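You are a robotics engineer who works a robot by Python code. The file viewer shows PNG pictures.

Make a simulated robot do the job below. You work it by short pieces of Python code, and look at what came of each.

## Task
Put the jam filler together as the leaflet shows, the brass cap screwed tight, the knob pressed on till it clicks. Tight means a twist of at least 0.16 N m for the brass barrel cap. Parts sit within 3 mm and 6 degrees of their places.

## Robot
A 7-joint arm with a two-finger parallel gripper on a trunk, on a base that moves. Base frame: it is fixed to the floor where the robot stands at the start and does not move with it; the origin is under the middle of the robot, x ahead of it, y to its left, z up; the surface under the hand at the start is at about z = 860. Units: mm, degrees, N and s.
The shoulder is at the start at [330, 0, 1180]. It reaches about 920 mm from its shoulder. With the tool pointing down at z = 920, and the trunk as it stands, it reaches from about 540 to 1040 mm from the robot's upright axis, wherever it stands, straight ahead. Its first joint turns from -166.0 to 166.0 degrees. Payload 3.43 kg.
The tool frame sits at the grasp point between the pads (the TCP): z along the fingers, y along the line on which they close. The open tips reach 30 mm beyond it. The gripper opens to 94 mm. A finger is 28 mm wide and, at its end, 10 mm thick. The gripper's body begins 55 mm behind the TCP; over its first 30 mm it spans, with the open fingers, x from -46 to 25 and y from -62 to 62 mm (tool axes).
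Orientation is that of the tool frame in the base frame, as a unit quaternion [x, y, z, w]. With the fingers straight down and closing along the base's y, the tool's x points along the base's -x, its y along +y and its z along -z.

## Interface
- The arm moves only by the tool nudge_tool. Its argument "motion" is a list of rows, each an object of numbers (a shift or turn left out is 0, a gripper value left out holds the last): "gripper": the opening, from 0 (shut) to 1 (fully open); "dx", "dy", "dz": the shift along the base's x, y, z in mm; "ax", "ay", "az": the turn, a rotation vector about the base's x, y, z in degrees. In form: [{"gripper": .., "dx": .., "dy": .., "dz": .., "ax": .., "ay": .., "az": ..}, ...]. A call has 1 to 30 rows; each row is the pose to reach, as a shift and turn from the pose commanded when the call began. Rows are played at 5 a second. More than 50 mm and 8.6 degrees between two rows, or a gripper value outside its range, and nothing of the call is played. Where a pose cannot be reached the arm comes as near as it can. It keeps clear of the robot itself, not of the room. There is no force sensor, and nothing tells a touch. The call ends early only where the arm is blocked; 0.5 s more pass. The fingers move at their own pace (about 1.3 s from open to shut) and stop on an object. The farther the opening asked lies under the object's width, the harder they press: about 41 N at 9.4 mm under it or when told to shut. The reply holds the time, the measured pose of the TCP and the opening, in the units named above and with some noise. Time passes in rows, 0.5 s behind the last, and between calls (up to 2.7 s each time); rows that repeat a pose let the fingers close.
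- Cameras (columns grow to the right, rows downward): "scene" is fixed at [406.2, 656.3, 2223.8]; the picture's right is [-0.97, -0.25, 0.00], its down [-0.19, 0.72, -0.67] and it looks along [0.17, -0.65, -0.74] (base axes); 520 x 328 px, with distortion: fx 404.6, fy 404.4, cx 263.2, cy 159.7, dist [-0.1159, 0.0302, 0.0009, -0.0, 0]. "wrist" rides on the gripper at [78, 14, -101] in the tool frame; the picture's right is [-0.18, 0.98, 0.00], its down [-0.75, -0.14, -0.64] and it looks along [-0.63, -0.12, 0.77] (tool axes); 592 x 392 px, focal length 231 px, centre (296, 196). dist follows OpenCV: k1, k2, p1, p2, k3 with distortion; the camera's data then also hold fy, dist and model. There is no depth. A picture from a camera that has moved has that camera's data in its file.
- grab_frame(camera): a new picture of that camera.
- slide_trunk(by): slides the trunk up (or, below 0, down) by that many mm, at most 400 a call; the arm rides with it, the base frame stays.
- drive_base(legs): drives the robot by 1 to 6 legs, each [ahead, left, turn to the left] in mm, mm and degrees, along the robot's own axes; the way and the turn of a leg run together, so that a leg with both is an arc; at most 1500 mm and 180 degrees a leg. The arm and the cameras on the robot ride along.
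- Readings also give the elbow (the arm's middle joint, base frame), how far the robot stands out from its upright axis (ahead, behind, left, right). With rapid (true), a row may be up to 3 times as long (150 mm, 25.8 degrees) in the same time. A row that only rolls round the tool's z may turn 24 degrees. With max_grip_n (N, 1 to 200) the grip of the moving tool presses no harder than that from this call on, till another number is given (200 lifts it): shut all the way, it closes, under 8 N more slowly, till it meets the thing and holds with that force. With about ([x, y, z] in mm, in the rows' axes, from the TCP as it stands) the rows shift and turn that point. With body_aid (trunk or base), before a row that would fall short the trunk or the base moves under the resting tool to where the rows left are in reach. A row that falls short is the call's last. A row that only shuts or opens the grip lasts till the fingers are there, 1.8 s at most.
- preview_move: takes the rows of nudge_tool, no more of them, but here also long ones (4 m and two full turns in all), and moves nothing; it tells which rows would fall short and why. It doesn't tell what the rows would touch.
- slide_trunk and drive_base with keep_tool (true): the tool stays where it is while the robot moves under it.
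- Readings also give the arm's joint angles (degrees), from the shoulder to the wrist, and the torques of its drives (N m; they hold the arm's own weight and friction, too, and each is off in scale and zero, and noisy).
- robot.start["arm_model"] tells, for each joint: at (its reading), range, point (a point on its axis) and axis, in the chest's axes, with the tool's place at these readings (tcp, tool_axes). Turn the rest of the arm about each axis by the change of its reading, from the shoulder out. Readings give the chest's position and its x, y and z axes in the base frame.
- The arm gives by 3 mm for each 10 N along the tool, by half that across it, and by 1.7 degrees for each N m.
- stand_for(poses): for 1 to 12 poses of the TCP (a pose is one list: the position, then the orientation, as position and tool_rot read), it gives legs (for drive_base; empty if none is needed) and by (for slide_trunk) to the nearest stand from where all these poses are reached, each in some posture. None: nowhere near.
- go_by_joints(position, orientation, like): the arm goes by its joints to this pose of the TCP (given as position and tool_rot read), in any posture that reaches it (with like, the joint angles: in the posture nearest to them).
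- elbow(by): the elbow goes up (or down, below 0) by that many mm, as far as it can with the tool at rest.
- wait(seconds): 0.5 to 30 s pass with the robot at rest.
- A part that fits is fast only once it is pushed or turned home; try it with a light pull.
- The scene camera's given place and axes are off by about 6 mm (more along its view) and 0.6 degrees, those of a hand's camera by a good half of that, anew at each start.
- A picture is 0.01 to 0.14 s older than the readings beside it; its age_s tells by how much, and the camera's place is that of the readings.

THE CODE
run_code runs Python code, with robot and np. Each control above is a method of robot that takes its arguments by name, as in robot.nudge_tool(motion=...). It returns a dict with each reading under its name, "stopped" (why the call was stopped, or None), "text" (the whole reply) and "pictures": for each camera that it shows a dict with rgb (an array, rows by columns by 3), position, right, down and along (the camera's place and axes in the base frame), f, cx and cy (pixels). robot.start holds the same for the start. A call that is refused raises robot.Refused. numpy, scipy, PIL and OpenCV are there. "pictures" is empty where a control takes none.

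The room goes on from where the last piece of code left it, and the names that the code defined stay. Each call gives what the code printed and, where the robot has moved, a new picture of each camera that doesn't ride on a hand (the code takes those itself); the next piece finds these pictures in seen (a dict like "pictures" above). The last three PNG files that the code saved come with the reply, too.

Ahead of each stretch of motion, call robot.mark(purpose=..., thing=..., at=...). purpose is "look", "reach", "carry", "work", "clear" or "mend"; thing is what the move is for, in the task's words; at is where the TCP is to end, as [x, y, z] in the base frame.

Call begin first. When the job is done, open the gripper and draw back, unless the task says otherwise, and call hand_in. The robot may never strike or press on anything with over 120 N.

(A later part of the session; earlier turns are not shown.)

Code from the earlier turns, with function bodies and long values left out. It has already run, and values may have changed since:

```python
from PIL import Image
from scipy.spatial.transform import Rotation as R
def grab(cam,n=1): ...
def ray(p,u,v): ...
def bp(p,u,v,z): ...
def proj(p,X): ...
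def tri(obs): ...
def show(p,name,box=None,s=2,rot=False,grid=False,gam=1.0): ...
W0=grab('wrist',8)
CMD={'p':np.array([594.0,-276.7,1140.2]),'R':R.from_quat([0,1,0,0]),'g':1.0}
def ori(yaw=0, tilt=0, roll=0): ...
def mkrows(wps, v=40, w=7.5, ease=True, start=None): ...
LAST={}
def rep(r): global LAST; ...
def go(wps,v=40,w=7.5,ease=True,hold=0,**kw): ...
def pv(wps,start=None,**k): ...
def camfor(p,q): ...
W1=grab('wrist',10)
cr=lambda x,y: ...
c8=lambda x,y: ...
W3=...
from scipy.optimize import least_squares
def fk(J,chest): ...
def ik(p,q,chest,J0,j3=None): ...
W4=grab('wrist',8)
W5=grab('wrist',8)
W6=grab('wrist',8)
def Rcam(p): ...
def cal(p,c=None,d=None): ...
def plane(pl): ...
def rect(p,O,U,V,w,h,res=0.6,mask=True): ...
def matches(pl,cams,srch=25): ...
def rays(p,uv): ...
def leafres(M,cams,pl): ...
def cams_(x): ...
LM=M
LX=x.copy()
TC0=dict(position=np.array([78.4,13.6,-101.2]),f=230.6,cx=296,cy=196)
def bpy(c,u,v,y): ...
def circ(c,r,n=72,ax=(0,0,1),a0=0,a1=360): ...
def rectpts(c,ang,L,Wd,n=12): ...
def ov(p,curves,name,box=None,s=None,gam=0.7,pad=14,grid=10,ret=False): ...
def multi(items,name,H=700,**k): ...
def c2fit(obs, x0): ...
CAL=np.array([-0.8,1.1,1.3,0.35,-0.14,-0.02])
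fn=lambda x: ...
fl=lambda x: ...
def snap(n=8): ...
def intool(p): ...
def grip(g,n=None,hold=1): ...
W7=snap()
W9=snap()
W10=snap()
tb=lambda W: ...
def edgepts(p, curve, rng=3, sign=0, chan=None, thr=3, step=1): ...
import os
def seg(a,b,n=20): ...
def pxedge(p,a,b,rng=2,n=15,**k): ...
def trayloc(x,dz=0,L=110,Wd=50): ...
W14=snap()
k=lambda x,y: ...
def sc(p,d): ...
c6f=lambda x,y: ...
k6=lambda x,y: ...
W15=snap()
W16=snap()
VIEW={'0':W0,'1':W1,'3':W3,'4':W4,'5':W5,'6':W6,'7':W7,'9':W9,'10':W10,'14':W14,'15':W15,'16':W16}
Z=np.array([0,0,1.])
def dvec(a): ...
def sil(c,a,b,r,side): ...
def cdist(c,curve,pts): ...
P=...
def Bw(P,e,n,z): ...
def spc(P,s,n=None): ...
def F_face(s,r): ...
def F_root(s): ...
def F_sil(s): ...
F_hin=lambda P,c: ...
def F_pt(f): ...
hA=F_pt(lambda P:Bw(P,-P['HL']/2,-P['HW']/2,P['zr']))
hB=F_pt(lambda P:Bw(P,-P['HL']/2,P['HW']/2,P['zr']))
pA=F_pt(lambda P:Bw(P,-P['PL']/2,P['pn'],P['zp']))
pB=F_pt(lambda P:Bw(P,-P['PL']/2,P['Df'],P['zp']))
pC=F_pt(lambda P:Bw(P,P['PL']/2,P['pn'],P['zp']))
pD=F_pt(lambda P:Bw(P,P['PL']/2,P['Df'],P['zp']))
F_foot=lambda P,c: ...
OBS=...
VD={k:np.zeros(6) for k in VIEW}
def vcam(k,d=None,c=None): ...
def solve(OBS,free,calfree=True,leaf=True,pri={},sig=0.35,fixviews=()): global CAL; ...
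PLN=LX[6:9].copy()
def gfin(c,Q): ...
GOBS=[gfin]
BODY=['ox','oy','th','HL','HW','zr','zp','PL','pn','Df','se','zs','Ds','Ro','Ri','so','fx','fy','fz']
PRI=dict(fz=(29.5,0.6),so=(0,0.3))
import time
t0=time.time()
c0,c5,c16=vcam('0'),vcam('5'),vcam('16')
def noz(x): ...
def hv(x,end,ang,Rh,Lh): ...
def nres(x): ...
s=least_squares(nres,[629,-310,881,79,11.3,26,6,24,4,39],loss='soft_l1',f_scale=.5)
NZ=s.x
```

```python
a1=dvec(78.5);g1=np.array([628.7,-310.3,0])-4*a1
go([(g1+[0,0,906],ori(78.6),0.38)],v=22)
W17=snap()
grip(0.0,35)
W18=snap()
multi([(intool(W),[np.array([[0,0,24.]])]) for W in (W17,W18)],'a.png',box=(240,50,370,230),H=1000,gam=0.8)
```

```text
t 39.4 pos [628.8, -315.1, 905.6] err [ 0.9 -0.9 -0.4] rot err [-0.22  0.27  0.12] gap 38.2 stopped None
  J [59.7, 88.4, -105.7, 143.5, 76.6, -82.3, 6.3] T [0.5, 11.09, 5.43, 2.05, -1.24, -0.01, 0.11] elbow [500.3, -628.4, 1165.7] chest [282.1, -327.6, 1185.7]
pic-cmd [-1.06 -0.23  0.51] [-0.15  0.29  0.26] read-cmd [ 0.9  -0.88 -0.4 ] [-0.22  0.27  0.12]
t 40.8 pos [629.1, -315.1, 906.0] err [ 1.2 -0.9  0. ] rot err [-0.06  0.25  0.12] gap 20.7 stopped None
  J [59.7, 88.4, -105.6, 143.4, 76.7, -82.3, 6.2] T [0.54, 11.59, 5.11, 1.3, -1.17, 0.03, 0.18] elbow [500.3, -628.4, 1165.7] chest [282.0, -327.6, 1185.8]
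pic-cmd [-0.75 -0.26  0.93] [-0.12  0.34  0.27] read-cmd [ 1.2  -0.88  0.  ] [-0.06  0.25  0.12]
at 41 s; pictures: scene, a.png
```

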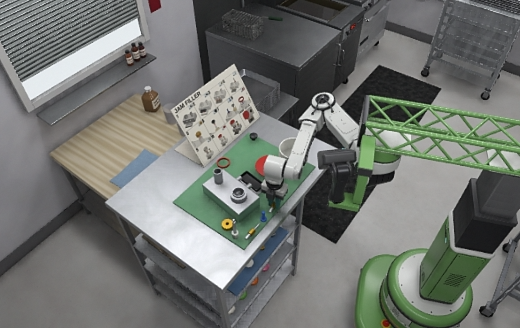

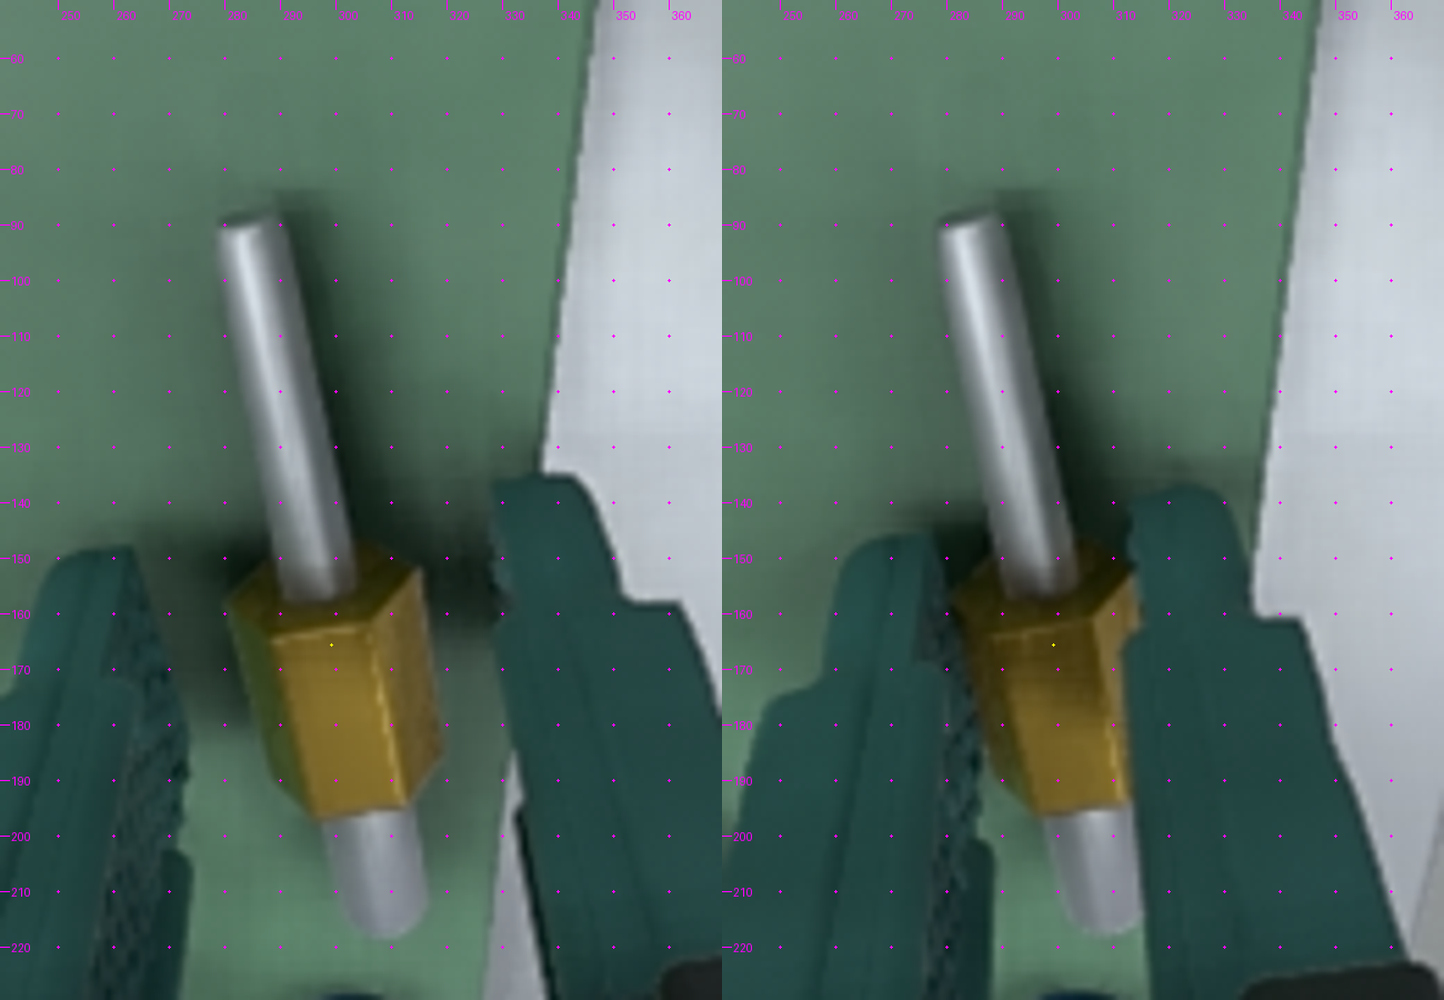

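```python
O,U,V=plane(PLN)
outs=[]
for k,(a,b,w,h) in [('7',(228,5,55,45)),('1',(345,0,55,45)),('4',(345,0,55,45))]:
    im,m=rect(vcam(k),O+a*U+b*V,U,V,w,h,0.1);outs.append(im[::-1])
Image.fromarray((255*(np.clip(np.concatenate(outs,1),0,255)/255)**0.7).astype(np.uint8)).save('a.png')
show(W7,'b.png',(45,25,140,120),11,gam=0.7)
```

```text
at 41 s; pictures: a.png, b.png
```

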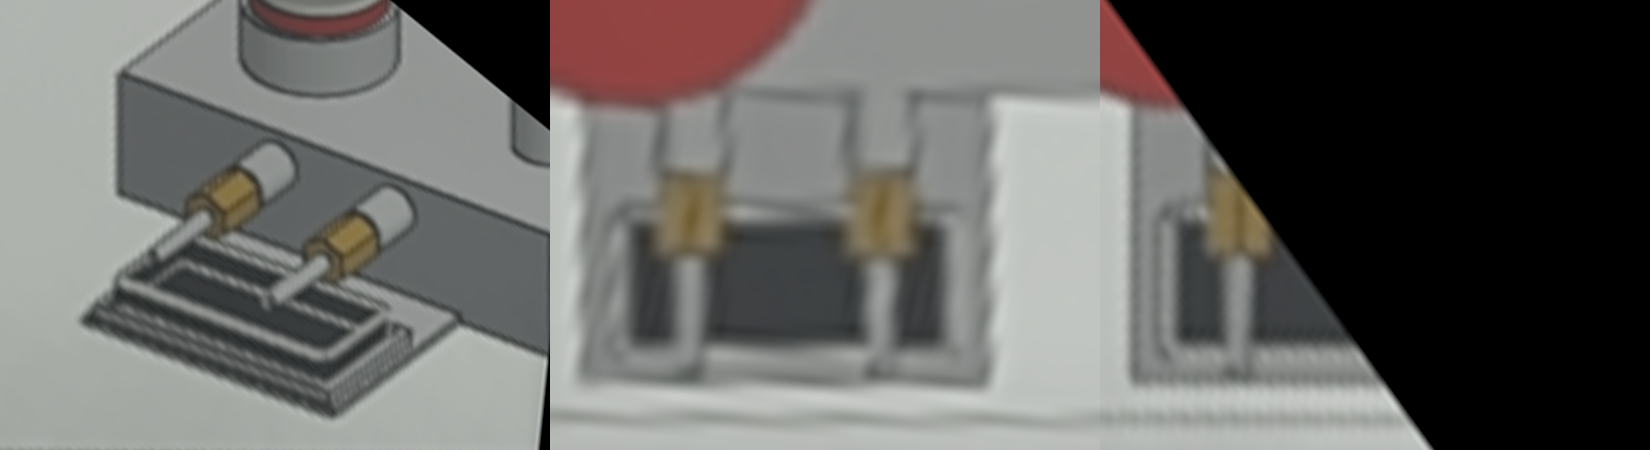

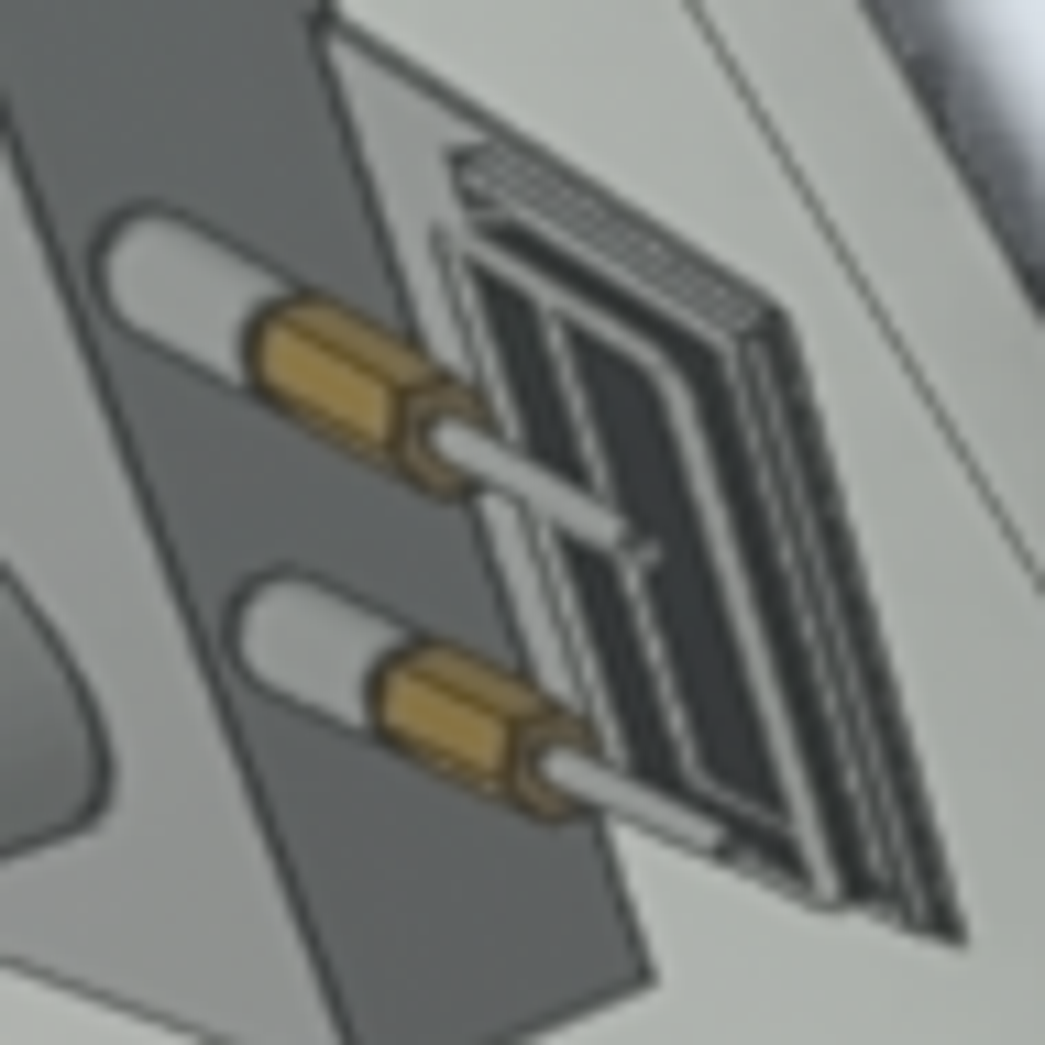

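```python
show(W18,'a.png',(265,75,330,150),12,grid=10,gam=0.7);show(W18,'b.png',(265,145,330,225),12,grid=10,gam=0.7);show(W17,'c.png',(265,145,330,225),12,grid=10,gam=0.7)
ims=[Image.open(n) for n in('a.png','b.png','c.png')];o=Image.new('RGB',(780*3,960));[o.paste(i,(780*k,0)) for k,i in enumerate(ims)];o.save('a.png');os.remove('b.png');os.remove('c.png')
NH=np.array([-4,0,23.5])
def npose(e,n,z,roll=30,dyaw=0,tilt=0):
    q=ori(P['th']+90+dyaw,tilt,roll);return Bw(P,e,n,z)-q.apply(NH),q
pA_,qA=npose(-30,-12,915.9)
wp=[(g1+[0,0,925],None,None),(*npose(-135,-5,930,4,12),None),(*npose(-65,-18,926,24,2),None),(pA_,qA,None)]
print(pA_);pv(wp)
print(ik(pA_,qA,LAST['chest position'],LAST['joint angles'],-100),ik(*npose(30,20,915.9),LAST['chest position'],LAST['joint angles'],-100))
```

```text
[ 726.29175018 -412.68616404  936.25159699]
7 every row is in reach
(array([ 55.9,  93.5, -99.9, 100. , 120.3, -89.4, -20. ]), np.float64(0.0), array([ 520., -614., 1202.])) (array([ 45.9,  92.3, -99.9,  81.2, 120.6, -94.3, -27.3]), np.float64(0.0), array([ 566., -568., 1194.]))
at 41 s; pictures: scene
```

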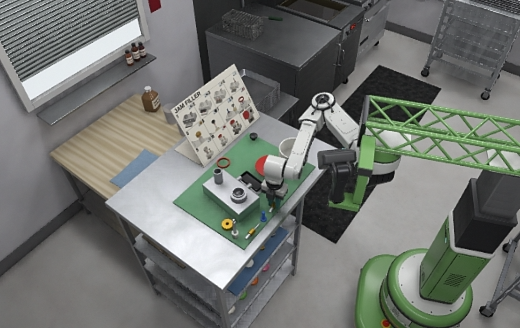

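View /workdir/runs/start0/a.png

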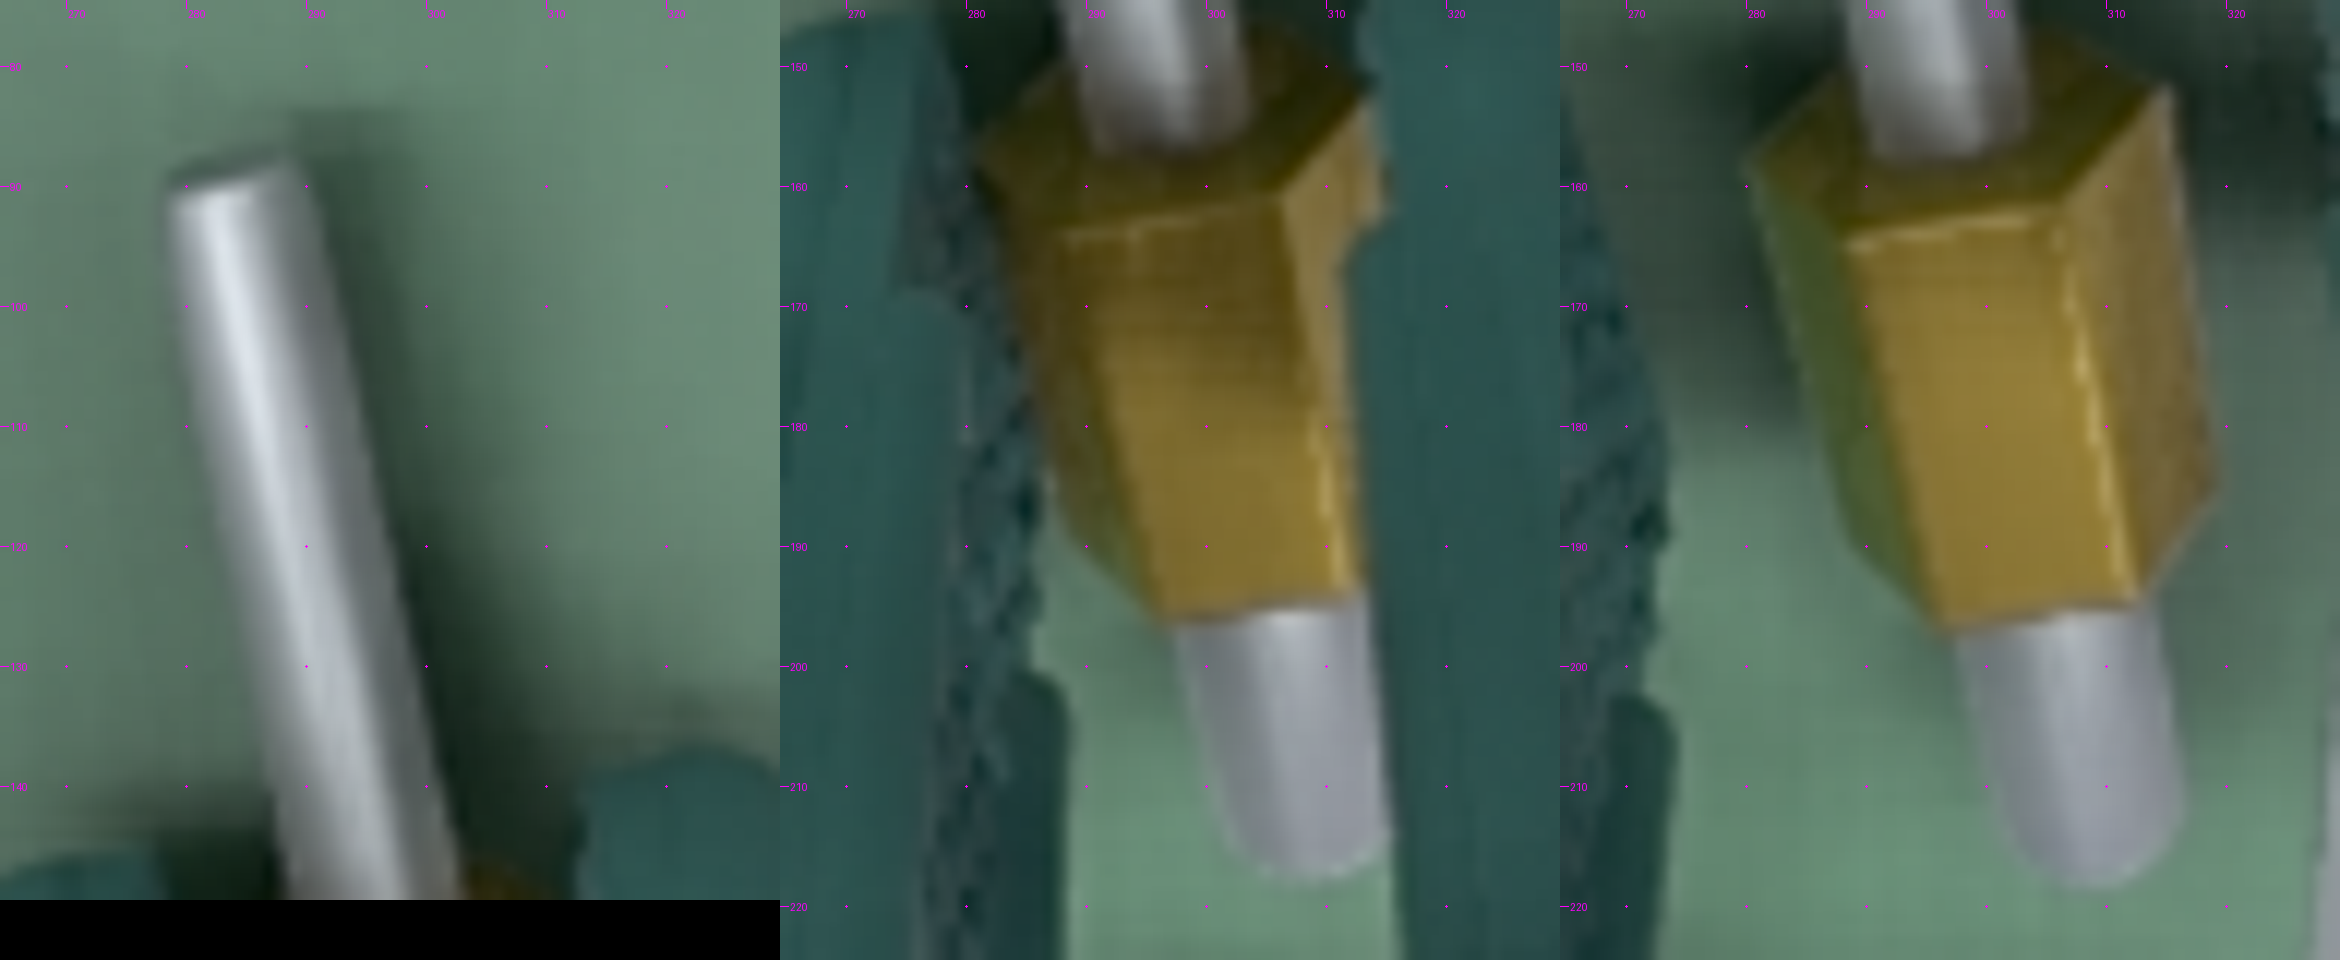

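```python
robot.mark(purpose="carry",thing="nozzle",at=npose(-30,22,915.9)[0].round(1).tolist())
go(wp,v=30,w=6)
W19=snap();show(W19,'a.png',None,2.5);show(W19,'b.png',(260,140,350,250),10,grid=10,gam=0.7)
```

```text
t 43.0 pos [727.1, -412.9, 935.4] err [ 0.8 -0.2 -0.9] rot err [-0.03  0.01 -0.05] gap 20.7 stopped None
  J [57.1, 88.2, -94.6, 100.1, 116.1, -94.9, -17.2] T [0.95, 15.43, 6.84, 0.47, -0.36, -0.11, 0.17] elbow [516.2, -618.4, 1170.8] chest [281.1, -328.1, 1184.1]
pic-cmd [ 0.03 -0.86 -0.23] [-0.    0.08  0.  ] read-cmd [ 0.81 -0.21 -0.85] [-0.03  0.01 -0.05]
at 43 s; pictures: scene, a.png, b.png
```

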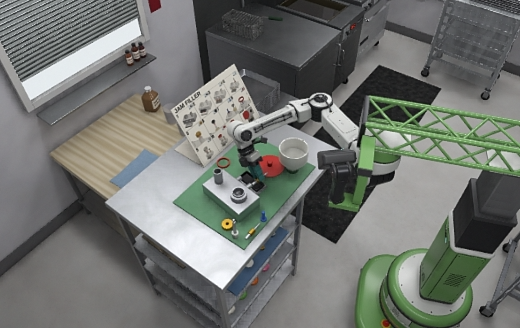

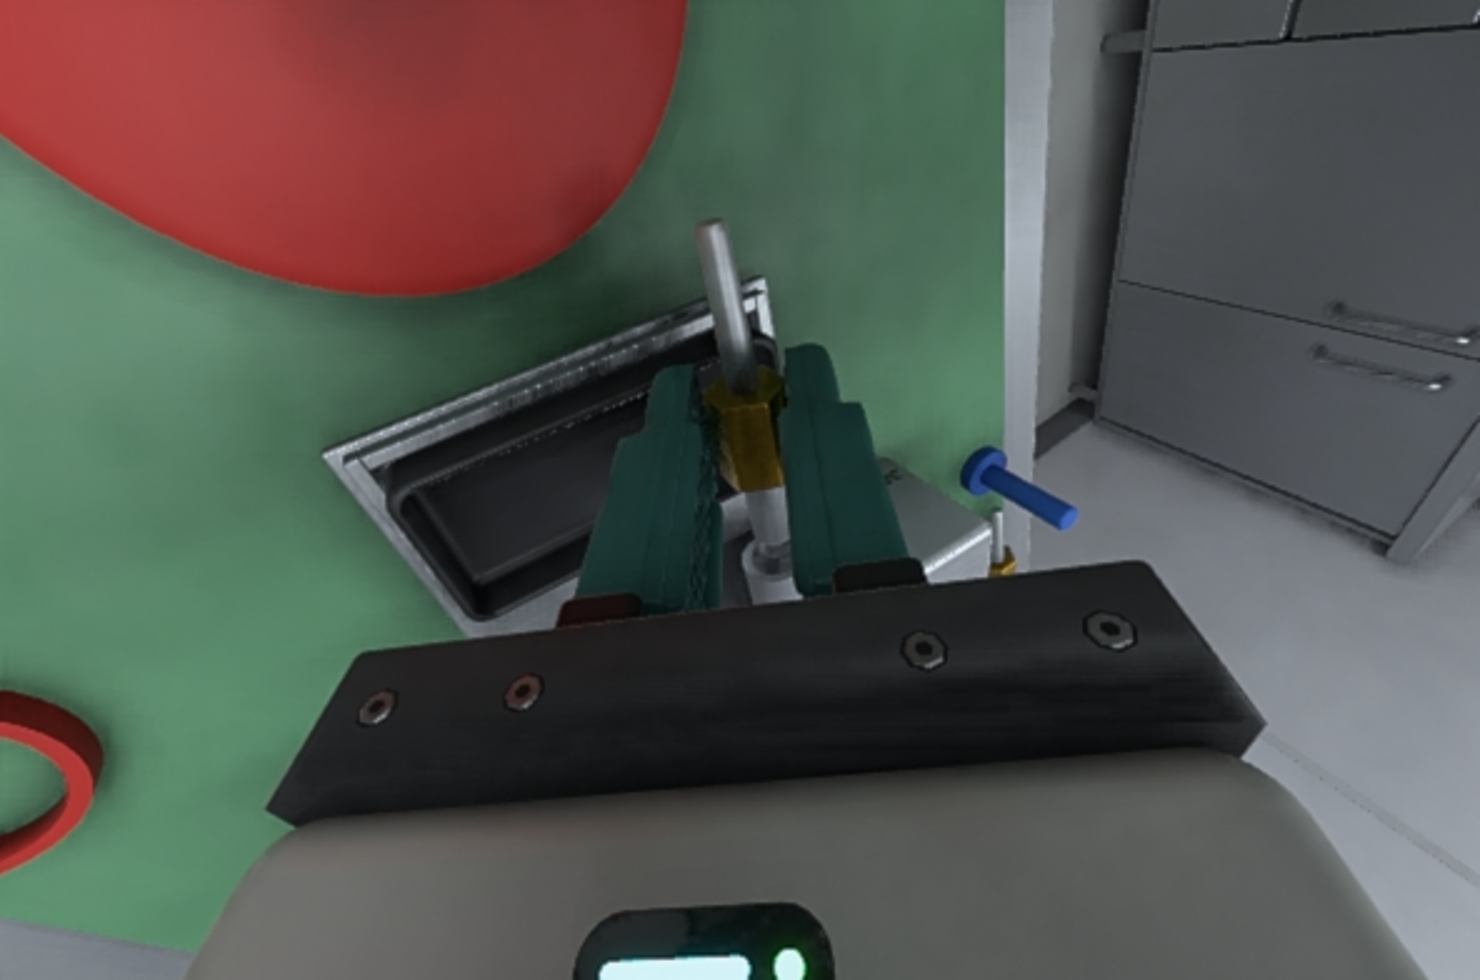

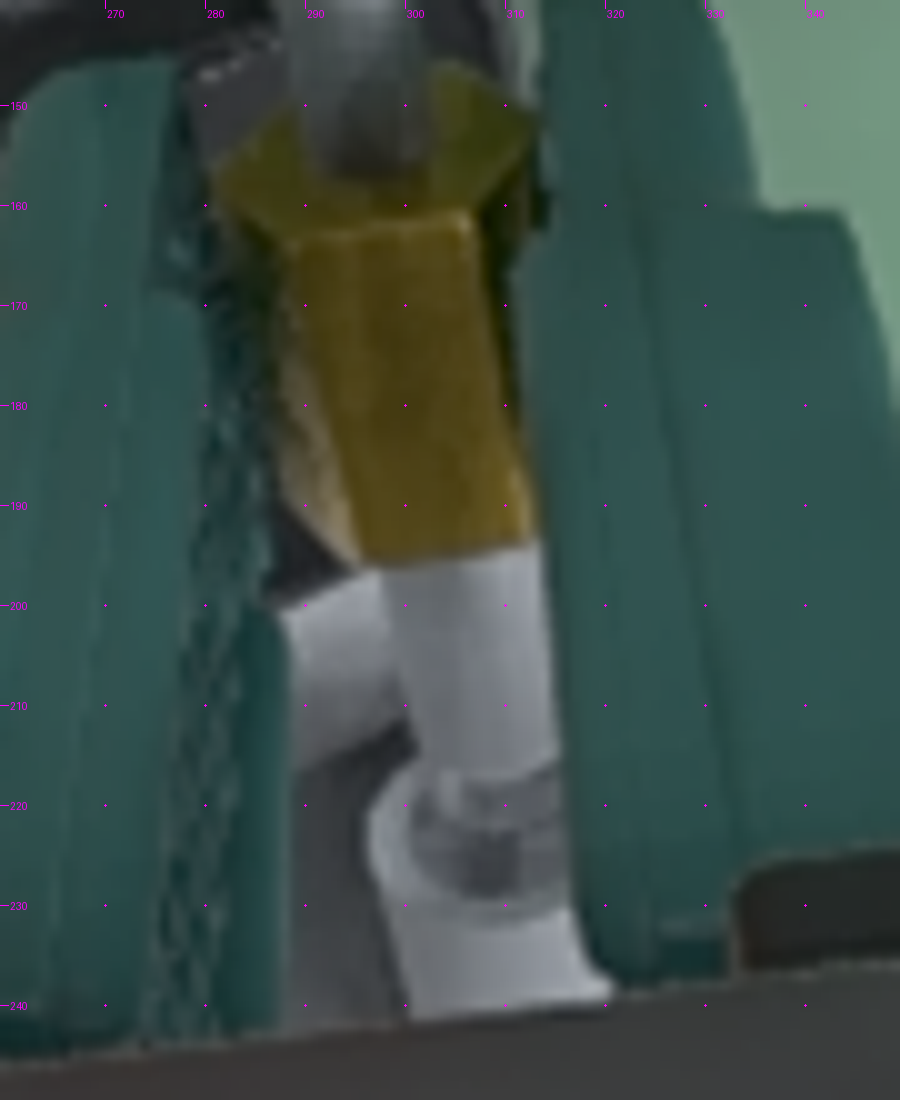

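```python
VIEW.update({'17':W17,'19':W19});VD['17']=np.zeros(6);VD['19']=np.zeros(6)
def crops(items,name,H=750,gam=0.7,grid=10):
    ims=[]
    for p,box in items:
        s=max(1,round(H/(box[3]-box[1])));show(p,name,box,s,grid=grid,gam=gam);ims.append(Image.open(name).copy())
    o=Image.new('RGB',(sum(i.width for i in ims),max(i.height for i in ims)));x=0
    for i in ims:o.paste(i,(x,0));x+=i.width
    o.save(name)
crops([(W19,(120,165,165,205)),(W19,(270,78,320,130))],'a.png')
crops([(W19,(285,205,325,245)),(W19,(345,170,410,235))],'b.png',gam=0.8)
c19=vcam('19');print(proj(c19,pA(P,0)),proj(c19,pC(P,0)),proj(c19,hA(P,0)),proj(c19,spc(P,-1)))
```

```text
[[306.69762624 110.19154655]] [[130.3993265  180.95302496]] [[304.12375849 123.48444415]] [[311.98712183 221.77093413]]
at 43 s; pictures: a.png, b.png
```

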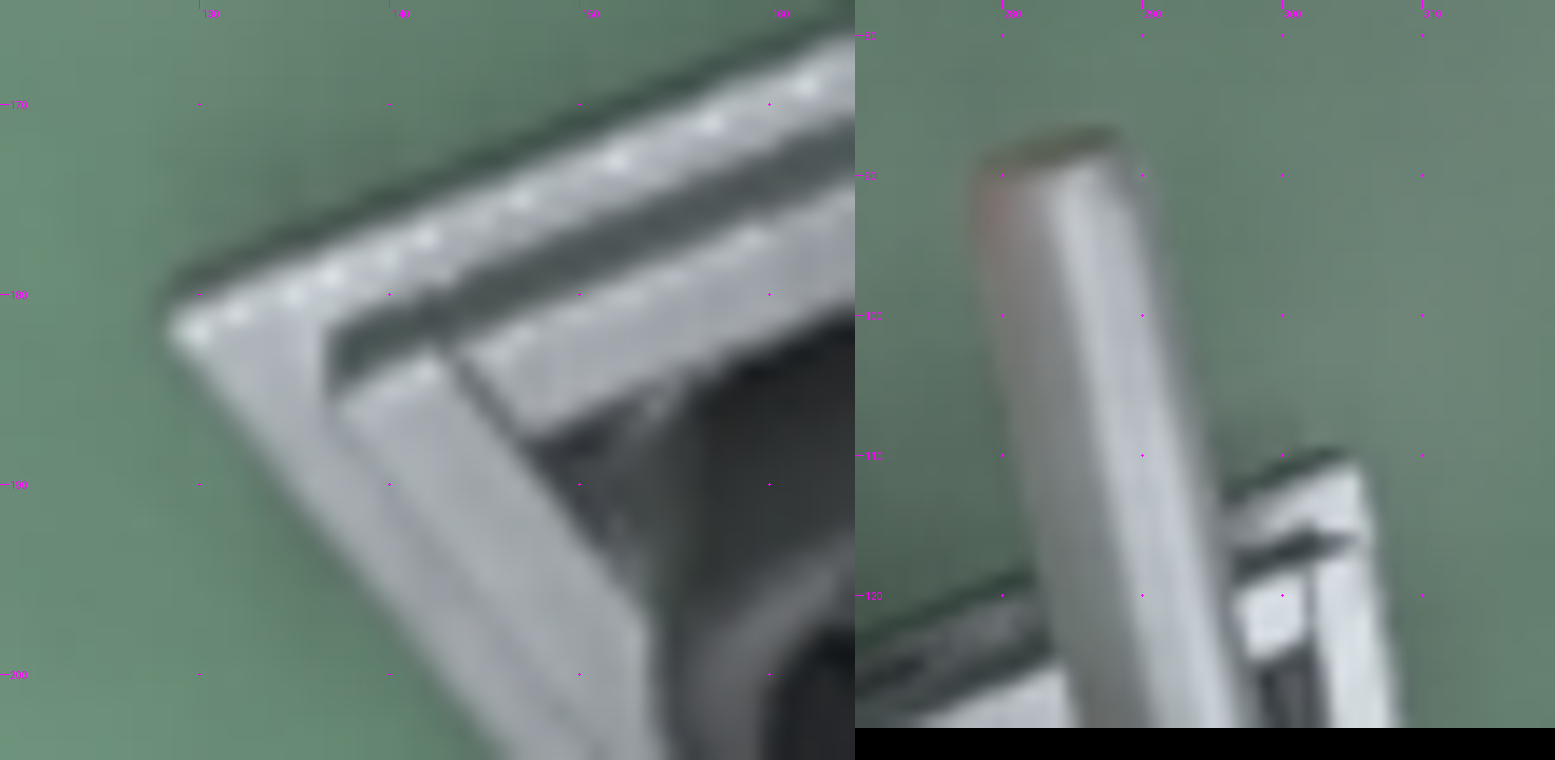

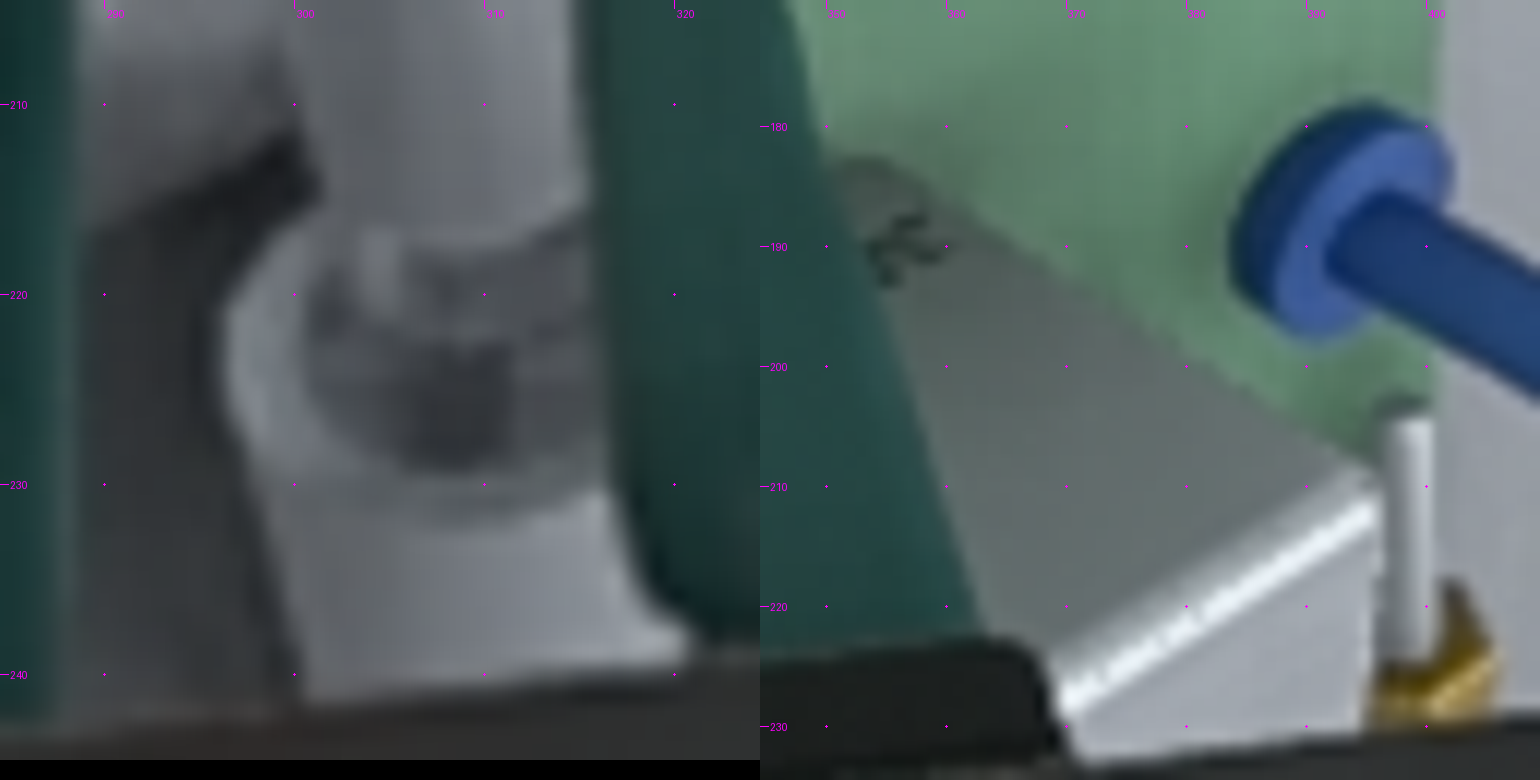

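```python
def toolof(c):
    # tool pose that belongs to a (calibrated, corrected) camera
    ct=cal(TC0);q=R.from_matrix(Rcam(c))*R.from_matrix(Rcam(ct)).inv();return c['position']-q.apply(ct['position']),q
def nframe(P,c,k):
    if k=='w1': return np.array([P['n1x'],P['n1y'],P['n1z']]),dvec(P['n1a']),dvec(P['n1a']+90),Z
    if k=='w2': return np.array([P['n2x'],P['n2y'],P['n1z']]),dvec(P['n2a']),dvec(P['n2a']+90),Z
    t,q=toolof(c);q2=q*R.from_euler('zy',[P[k+'a'],P[k+'p']],degrees=True)
    return t+q.apply([P[k+'x'],P[k+'y'],P[k+'z']]),q2.apply([-1,0,0]),q2.apply([0,1,0]),q2.apply([0,0,-1])
def N_v(k,e,ang):
    def f(P,c):
        o,a,l,u=nframe(P,c,k);return np.array([o+e*P['Lh']/2*a+P['Rh']*(np.cos(np.radians(ang))*l+np.sin(np.radians(ang))*u)])
    return f
def N_sil(k,e):
    def f(P,c):
        o,a,l,u=nframe(P,c,k);L,r=(P['Ls'],P['Rs']) if e>0 else (P['Lt'],P['Rt']);p,q=o+e*a*P['Lh']/2,o+e*a*(P['Lh']/2+L)
        return np.r_[sil(c,p,q,r,1),sil(c,p,q,r,-1)[::-1]]
    return f
def N_end(k,e):
    def f(P,c):
        o,a,l,u=nframe(P,c,k);L,r=(P['Ls'],P['Rs']) if e>0 else (P['Lt'],P['Rt']);return circ(o+e*a*(P['Lh']/2+L),r,60,a)
    return f
P.update(n1x=628.7,n1y=-310.3,n1z=883,n1a=78.5,Rh=10.7,Lh=25.2,Rs=5.8,Ls=24.6,Rt=3.6,Lt=39.3,h1x=-4,h1y=0,h1z=23.5,h1a=0,h1p=0)
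def nobs(v,k,lst): return [(v,N_v(k,e,a),[(u,w)],0.7) for e,a,u,w in lst]
NO=nobs('16','w1',[(-1,120,290.2,128.2),(-1,60,304.5,125.7),(1,120,296,158),(1,60,309.7,155.5),(-1,180,283.5,125.2),(-1,0,311.2,121),(1,0,315.2,149.5),(1,180,290,153.5)])
NO+=nobs('5','w1',[(-1,120,542.3,27.7),(-1,60,556.3,15.5),(1,60,566.8,36),(1,120,553.5,46.7)])
NO+=nobs('17','w1',[(-1,120,288.2,164.3),(-1,60,306.2,161.3),(1,120,296,197),(1,60,312.7,194.7),(-1,180,280,158.2),(-1,0,315,152),(1,0,319.3,185),(1,180,288.3,190)])
NO+=[('16',N_sil('w1',1),[(297,161),(299.7,172),(310.6,159),(312.7,170)]),('16',N_end('w1',1),[(306.7,179.3)]),('16',N_sil('w1',-1),[(283,72),(290.8,120),(292,70),(302,118)]),('16',N_end('w1',-1),[(287,66.8)]),
('17',N_sil('w1',1),[(298,200),(300.7,211),(314.4,197),(316.2,208)]),('17',N_end('w1',1),[(309,218.3)])]
H1=nobs('19','h1',[(-1,120,288,163.7),(-1,60,306.3,160.8),(1,120,295.8,196.5),(1,60,312.5,194.2),(-1,180,280.3,157.5)])
H1+=[('19',N_sil('h1',1),[(298,200),(301,212)]),('19',N_end('h1',1),[(309,217.9)]),('19',N_sil('h1',-1),[(278,92),(282.7,120),(290,90),(296.5,120)]),('19',N_end('h1',-1),[(283,87.3)])]
hC=F_pt(lambda P:Bw(P,P['HL']/2,-P['HW']/2,P['zr']))
B19=[('19',pA,[(305.3,110.3)]),('19',pC,[(128,181.5)]),('19',hA,[(302,123.3)]),('19',hC,[(147,188.2)]),
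('19',F_face(-1,'Ro'),[(296.2,223),(298.7,217.3),(309,232.2),(315,230.7)]),('19',F_face(-1,'Ri'),[(300.3,222.5),(303,227.5),(309,229.4)]),('19',F_sil(-1),[(297.5,229),(300.3,240)])]
def glink(c,Q):
    t,q=toolof(vcam('17'));a=q.inv().apply(np.array([Q['n1x'],Q['n1y'],Q['n1z']])-t)
    return np.array([(Q['h1z']-a[2])/0.5,Q['h1a']/1.0,Q['h1p']/1.5])
GOBS=[gfin,glink]
OBS2=OBS+NO+H1+B19
NZP=['n1x','n1y','n1z','n1a','Rh','Lh','Rs','Ls','Rt','Lt','h1x','h1y','h1z','h1a','h1p']
solve(OBS2,BODY+NZP,pri=PRI);print(VD['17'].round(2),VD['19'].round(2))
def nrel(v,k,s):
    c=vcam(v);o,a,l,u=nframe(P,c,k);end=o+a*(P['Lh']/2+P['Ls']);E=np.array([dvec(P['th']),dvec(P['th']+90),Z])
    print('shank end - mouth (e,n,z)',(E@(end-spc(P,s))).round(2),'axis',np.degrees(E@a)[[0,2]].round(2));return E@(end-spc(P,s))
nrel('19','h1',-1)
```

```text
{'ox': (750.38, 0.38), 'oy': (-407.68, 0.3), 'th': (-29.17, 0.1), 'HL': (111.53, 0.33), 'HW': (51.95, 0.23), 'zr': (880.47, 0.69), 'zp': (873.57, 0.7), 'PL': (127.16, 0.34), 'pn': (-31.74, 0.17), 'Df': (59.75, 0.21), 'se': (29.96, 0.13), 'zs': (914.81, 0.63), 'Ds': (34.69, 0.18), 'Ro': (10.4, 0.05), 'Ri': (7.54, 0.08), 'so': (-0.0, 0.16), 'fx': (13.99, 0.35), 'fy': (1.36, 0.36), 'fz': (29.54, 0.53), 'n1x': (628.8, 0.38), 'n1y': (-310.11, 0.67), 'n1z': (881.83, 1.06), 'n1a': (78.59, 0.2), 'Rh': (10.73, 0.13), 'Lh': (25.11, 0.26), 'Rs': (5.84, 0.11), 'Ls': (24.27, 0.41), 'Rt': (3.37, 0.19), 'Lt': (39.52, 0.37), 'h1x': (-4.4, 0.73), 'h1y': (0.1, 0.16), 'h1z': (24.07, 1.08), 'h1a': (0.04, 0.24), 'h1p': (-0.24, 0.72)}
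CAL [-1.15  0.57  2.07  0.47 -0.05 -0.01] [0.32 0.38 0.47 0.08 0.08 0.07]
VD {'4': [0.05, 0.01, 0.76, 0.02, -0.04, 0.0], '5': [-0.12, -0.42, 0.98, 0.02, 0.06, -0.04], '6': [0.73, 1.32, -0.9, -0.02, -0.02, -0.11], '9': [-0.64, -0.71, -0.44, -0.01, 0.03, -0.01]}
bad [(2, '6', [-0.3, 0.9]), (3, '9', [-0.2, 1.0]), (12, '16', [-1.3, 0.3]), (15, '6', [-1.1, -0.2]), (26, '16', [0.2, 0.5, -0.2, 1.5, 0.2]), (39, '6', [-0.0, -1.0, 0.1, -0.1]), (66, '16', [-0.3, 1.4, -0.5, 1.2]), (77, '19', [-0.6, 0.9, -0.4, 0.3])]
[ 0.26 -0.01  0.13  0.   -0.01 -0.01] [-0.55  0.32  0.39  0.03  0.    0.02]
shank end - mouth (e,n,z) [-0.69 -9.79  0.66] axis [0.2  0.18]
at 43 s; pictures: none, as the robot has not moved
```

```python
E1=dvec(P['th']);EN=dvec(P['th']+90)
pS=CMD['p']+0.6*E1-0.6*Z
robot.mark(purpose="work",thing="nozzle",at=(pS+34*EN).round(1).tolist())
go([(pS+3*EN,None,None),(pS+20*EN,None,None)],v=5,ease=False)
W20=snap();crops([(W19,(270,140,340,250)),(W20,(270,140,340,250))],'a.png',H=990)
```

```text
t 44.3 pos [737.3, -397.4, 937.8] err [ 0.7 -1.9  2.1] rot err [ 0.2  -0.17  0.07] gap 20.7 stopped None
  J [54.6, 87.8, -93.9, 98.7, 116.0, -94.8, -16.1] T [-0.63, 14.15, 6.09, 0.76, -0.14, 0.11, 0.18] elbow [529.2, -607.5, 1166.6] chest [281.0, -328.1, 1184.1]
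pic-cmd [ 0.12 -2.84  1.08] [ 0.12 -0.23 -0.09] read-cmd [ 0.74 -1.89  2.15] [ 0.2  -0.17  0.07]
at 44 s; pictures: scene, a.png
```

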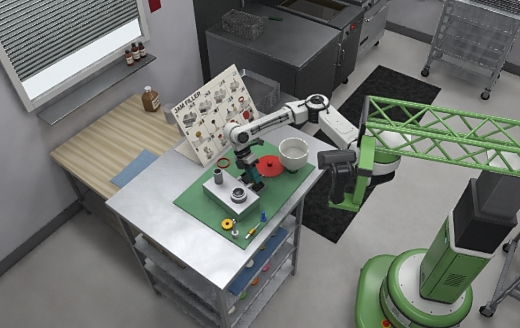

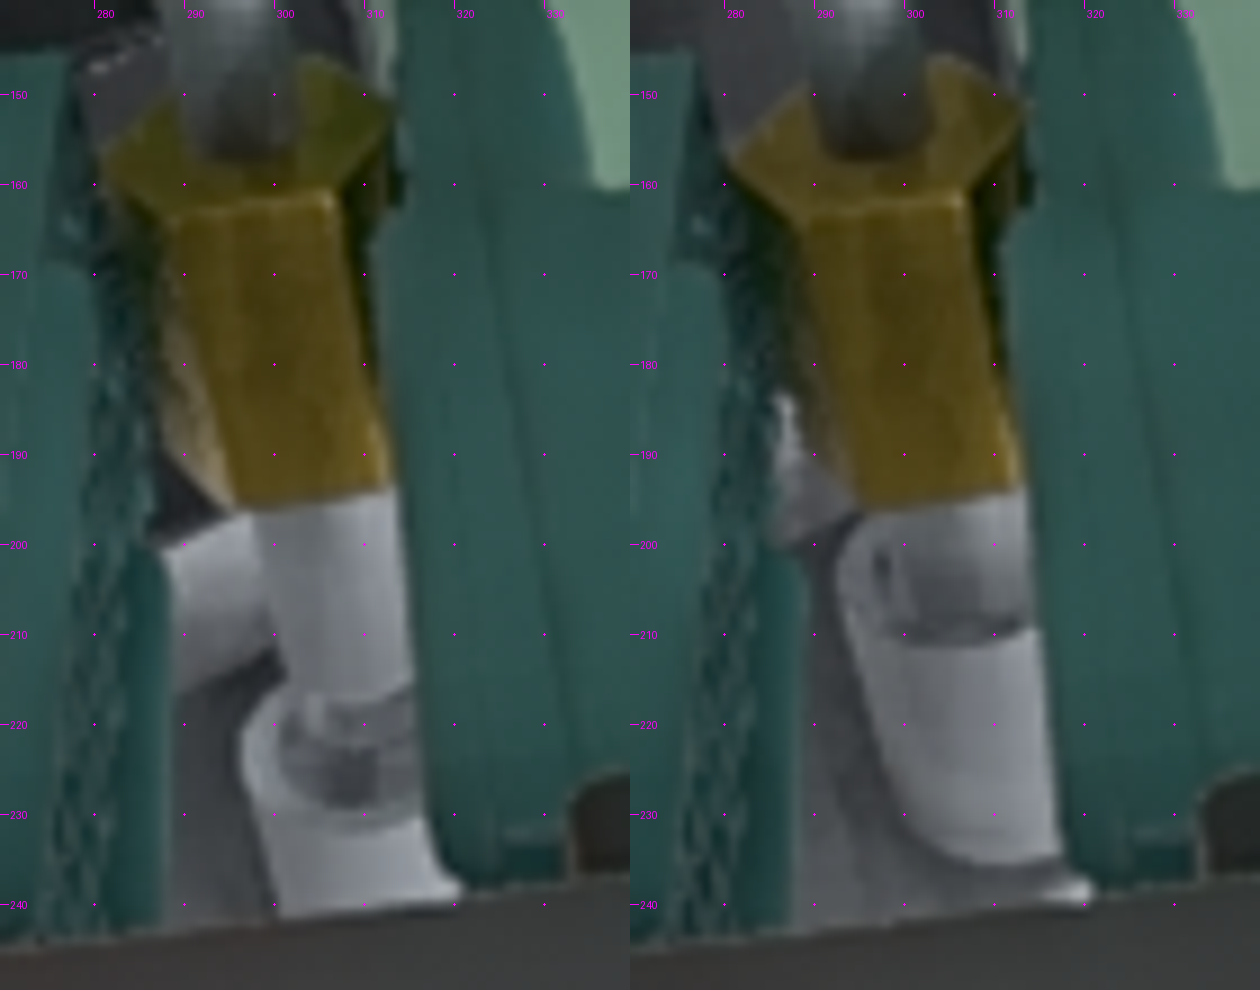

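```python
pS2=pS+0.6*E1+1.5*Z
go([(pS2+25*EN,None,None),(pS2+38*EN,None,None)],v=4.5,ease=False,hold=1)
W21=snap();crops([(W20,(270,140,340,250)),(W21,(270,140,340,250))],'a.png',H=990)
def eerr(W):
    d=W['t']-W['pc'];print('err e,n,z',round(d@E1,2),round(d@EN,2),round(d[2],2))
for W in (W19,W20,W21): eerr(W)
```

```text
t 45.6 pos [744.0, -385.1, 937.5] err [-1.9 -5.   0.3] rot err [-0.45  0.28  0.08] gap 20.7 stopped None
  J [52.4, 87.7, -93.7, 97.3, 116.0, -95.4, -15.2] T [-5.97, 14.58, 7.85, 1.0, 0.42, 3.11, 0.25] elbow [540.9, -597.5, 1168.6] chest [280.7, -328.5, 1183.7]
pic-cmd [-3.22 -5.63 -0.36] [-0.41  0.2   0.19] read-cmd [-1.86 -5.01  0.35] [-0.45  0.28  0.08]
err e,n,z 0.63 -0.26 -0.54
err e,n,z 1.52 -1.85 1.61
err e,n,z 0.38 -5.88 -0.01
at 46 s; pictures: scene, a.png
```

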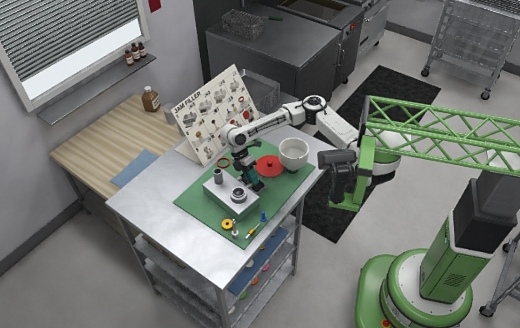

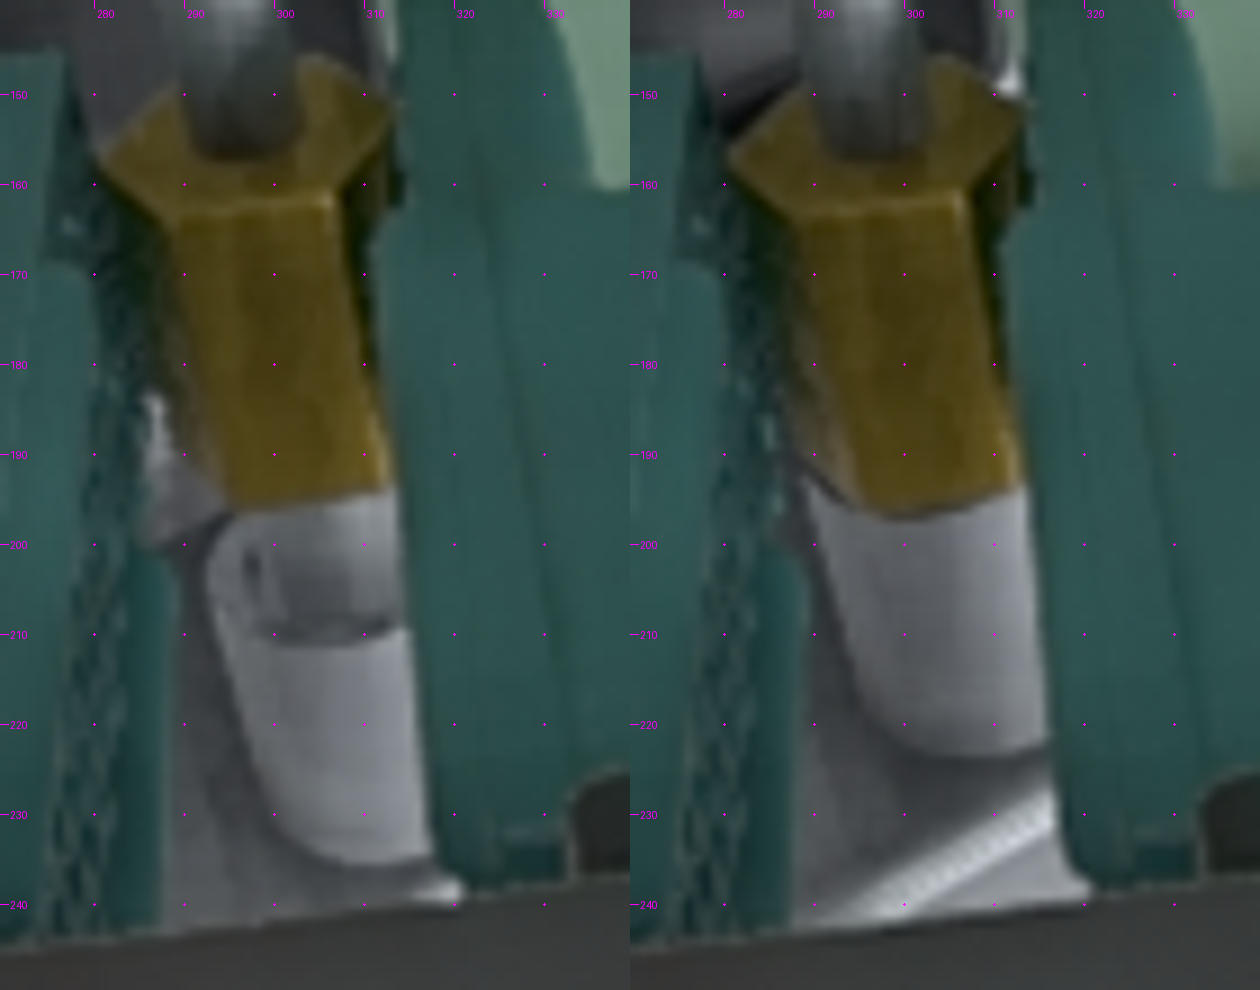

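```python
VIEW['21']=W21;VD['21']=np.zeros(6);c21=vcam('21')
go([(pS2+30*EN,None,None)],v=4,ease=False,hold=1)
W22=snap();eerr(W22);crops([(W21,(270,140,340,250)),(W22,(270,140,340,250))],'a.png',H=990)
ov(cal(W22),[rectpts(Bw(P,0,0,P['zr']),P['th'],P['HL'],P['HW']),pA(P,0),pC(P,0)],'b.png',box=(100,60,420,250),s=4)
```

```text
t 46.5 pos [742.7, -385.8, 936.6] err [ 0.7  1.3 -0.6] rot err [-0.03 -0.28 -0.05] gap 20.7 stopped None
  J [53.3, 87.5, -93.5, 98.0, 115.7, -94.9, -15.3] T [0.78, 14.82, 6.23, 1.38, 0.09, -0.43, 0.2] elbow [531.7, -599.6, 1166.1] chest [282.3, -327.3, 1184.4]
pic-cmd [0.06 0.11 0.28] [ 0.05 -0.2  -0.08] read-cmd [ 0.74  1.28 -0.55] [-0.03 -0.28 -0.05]
err e,n,z 0.01 0.8 -0.14
at 47 s; pictures: scene, a.png, b.png
```

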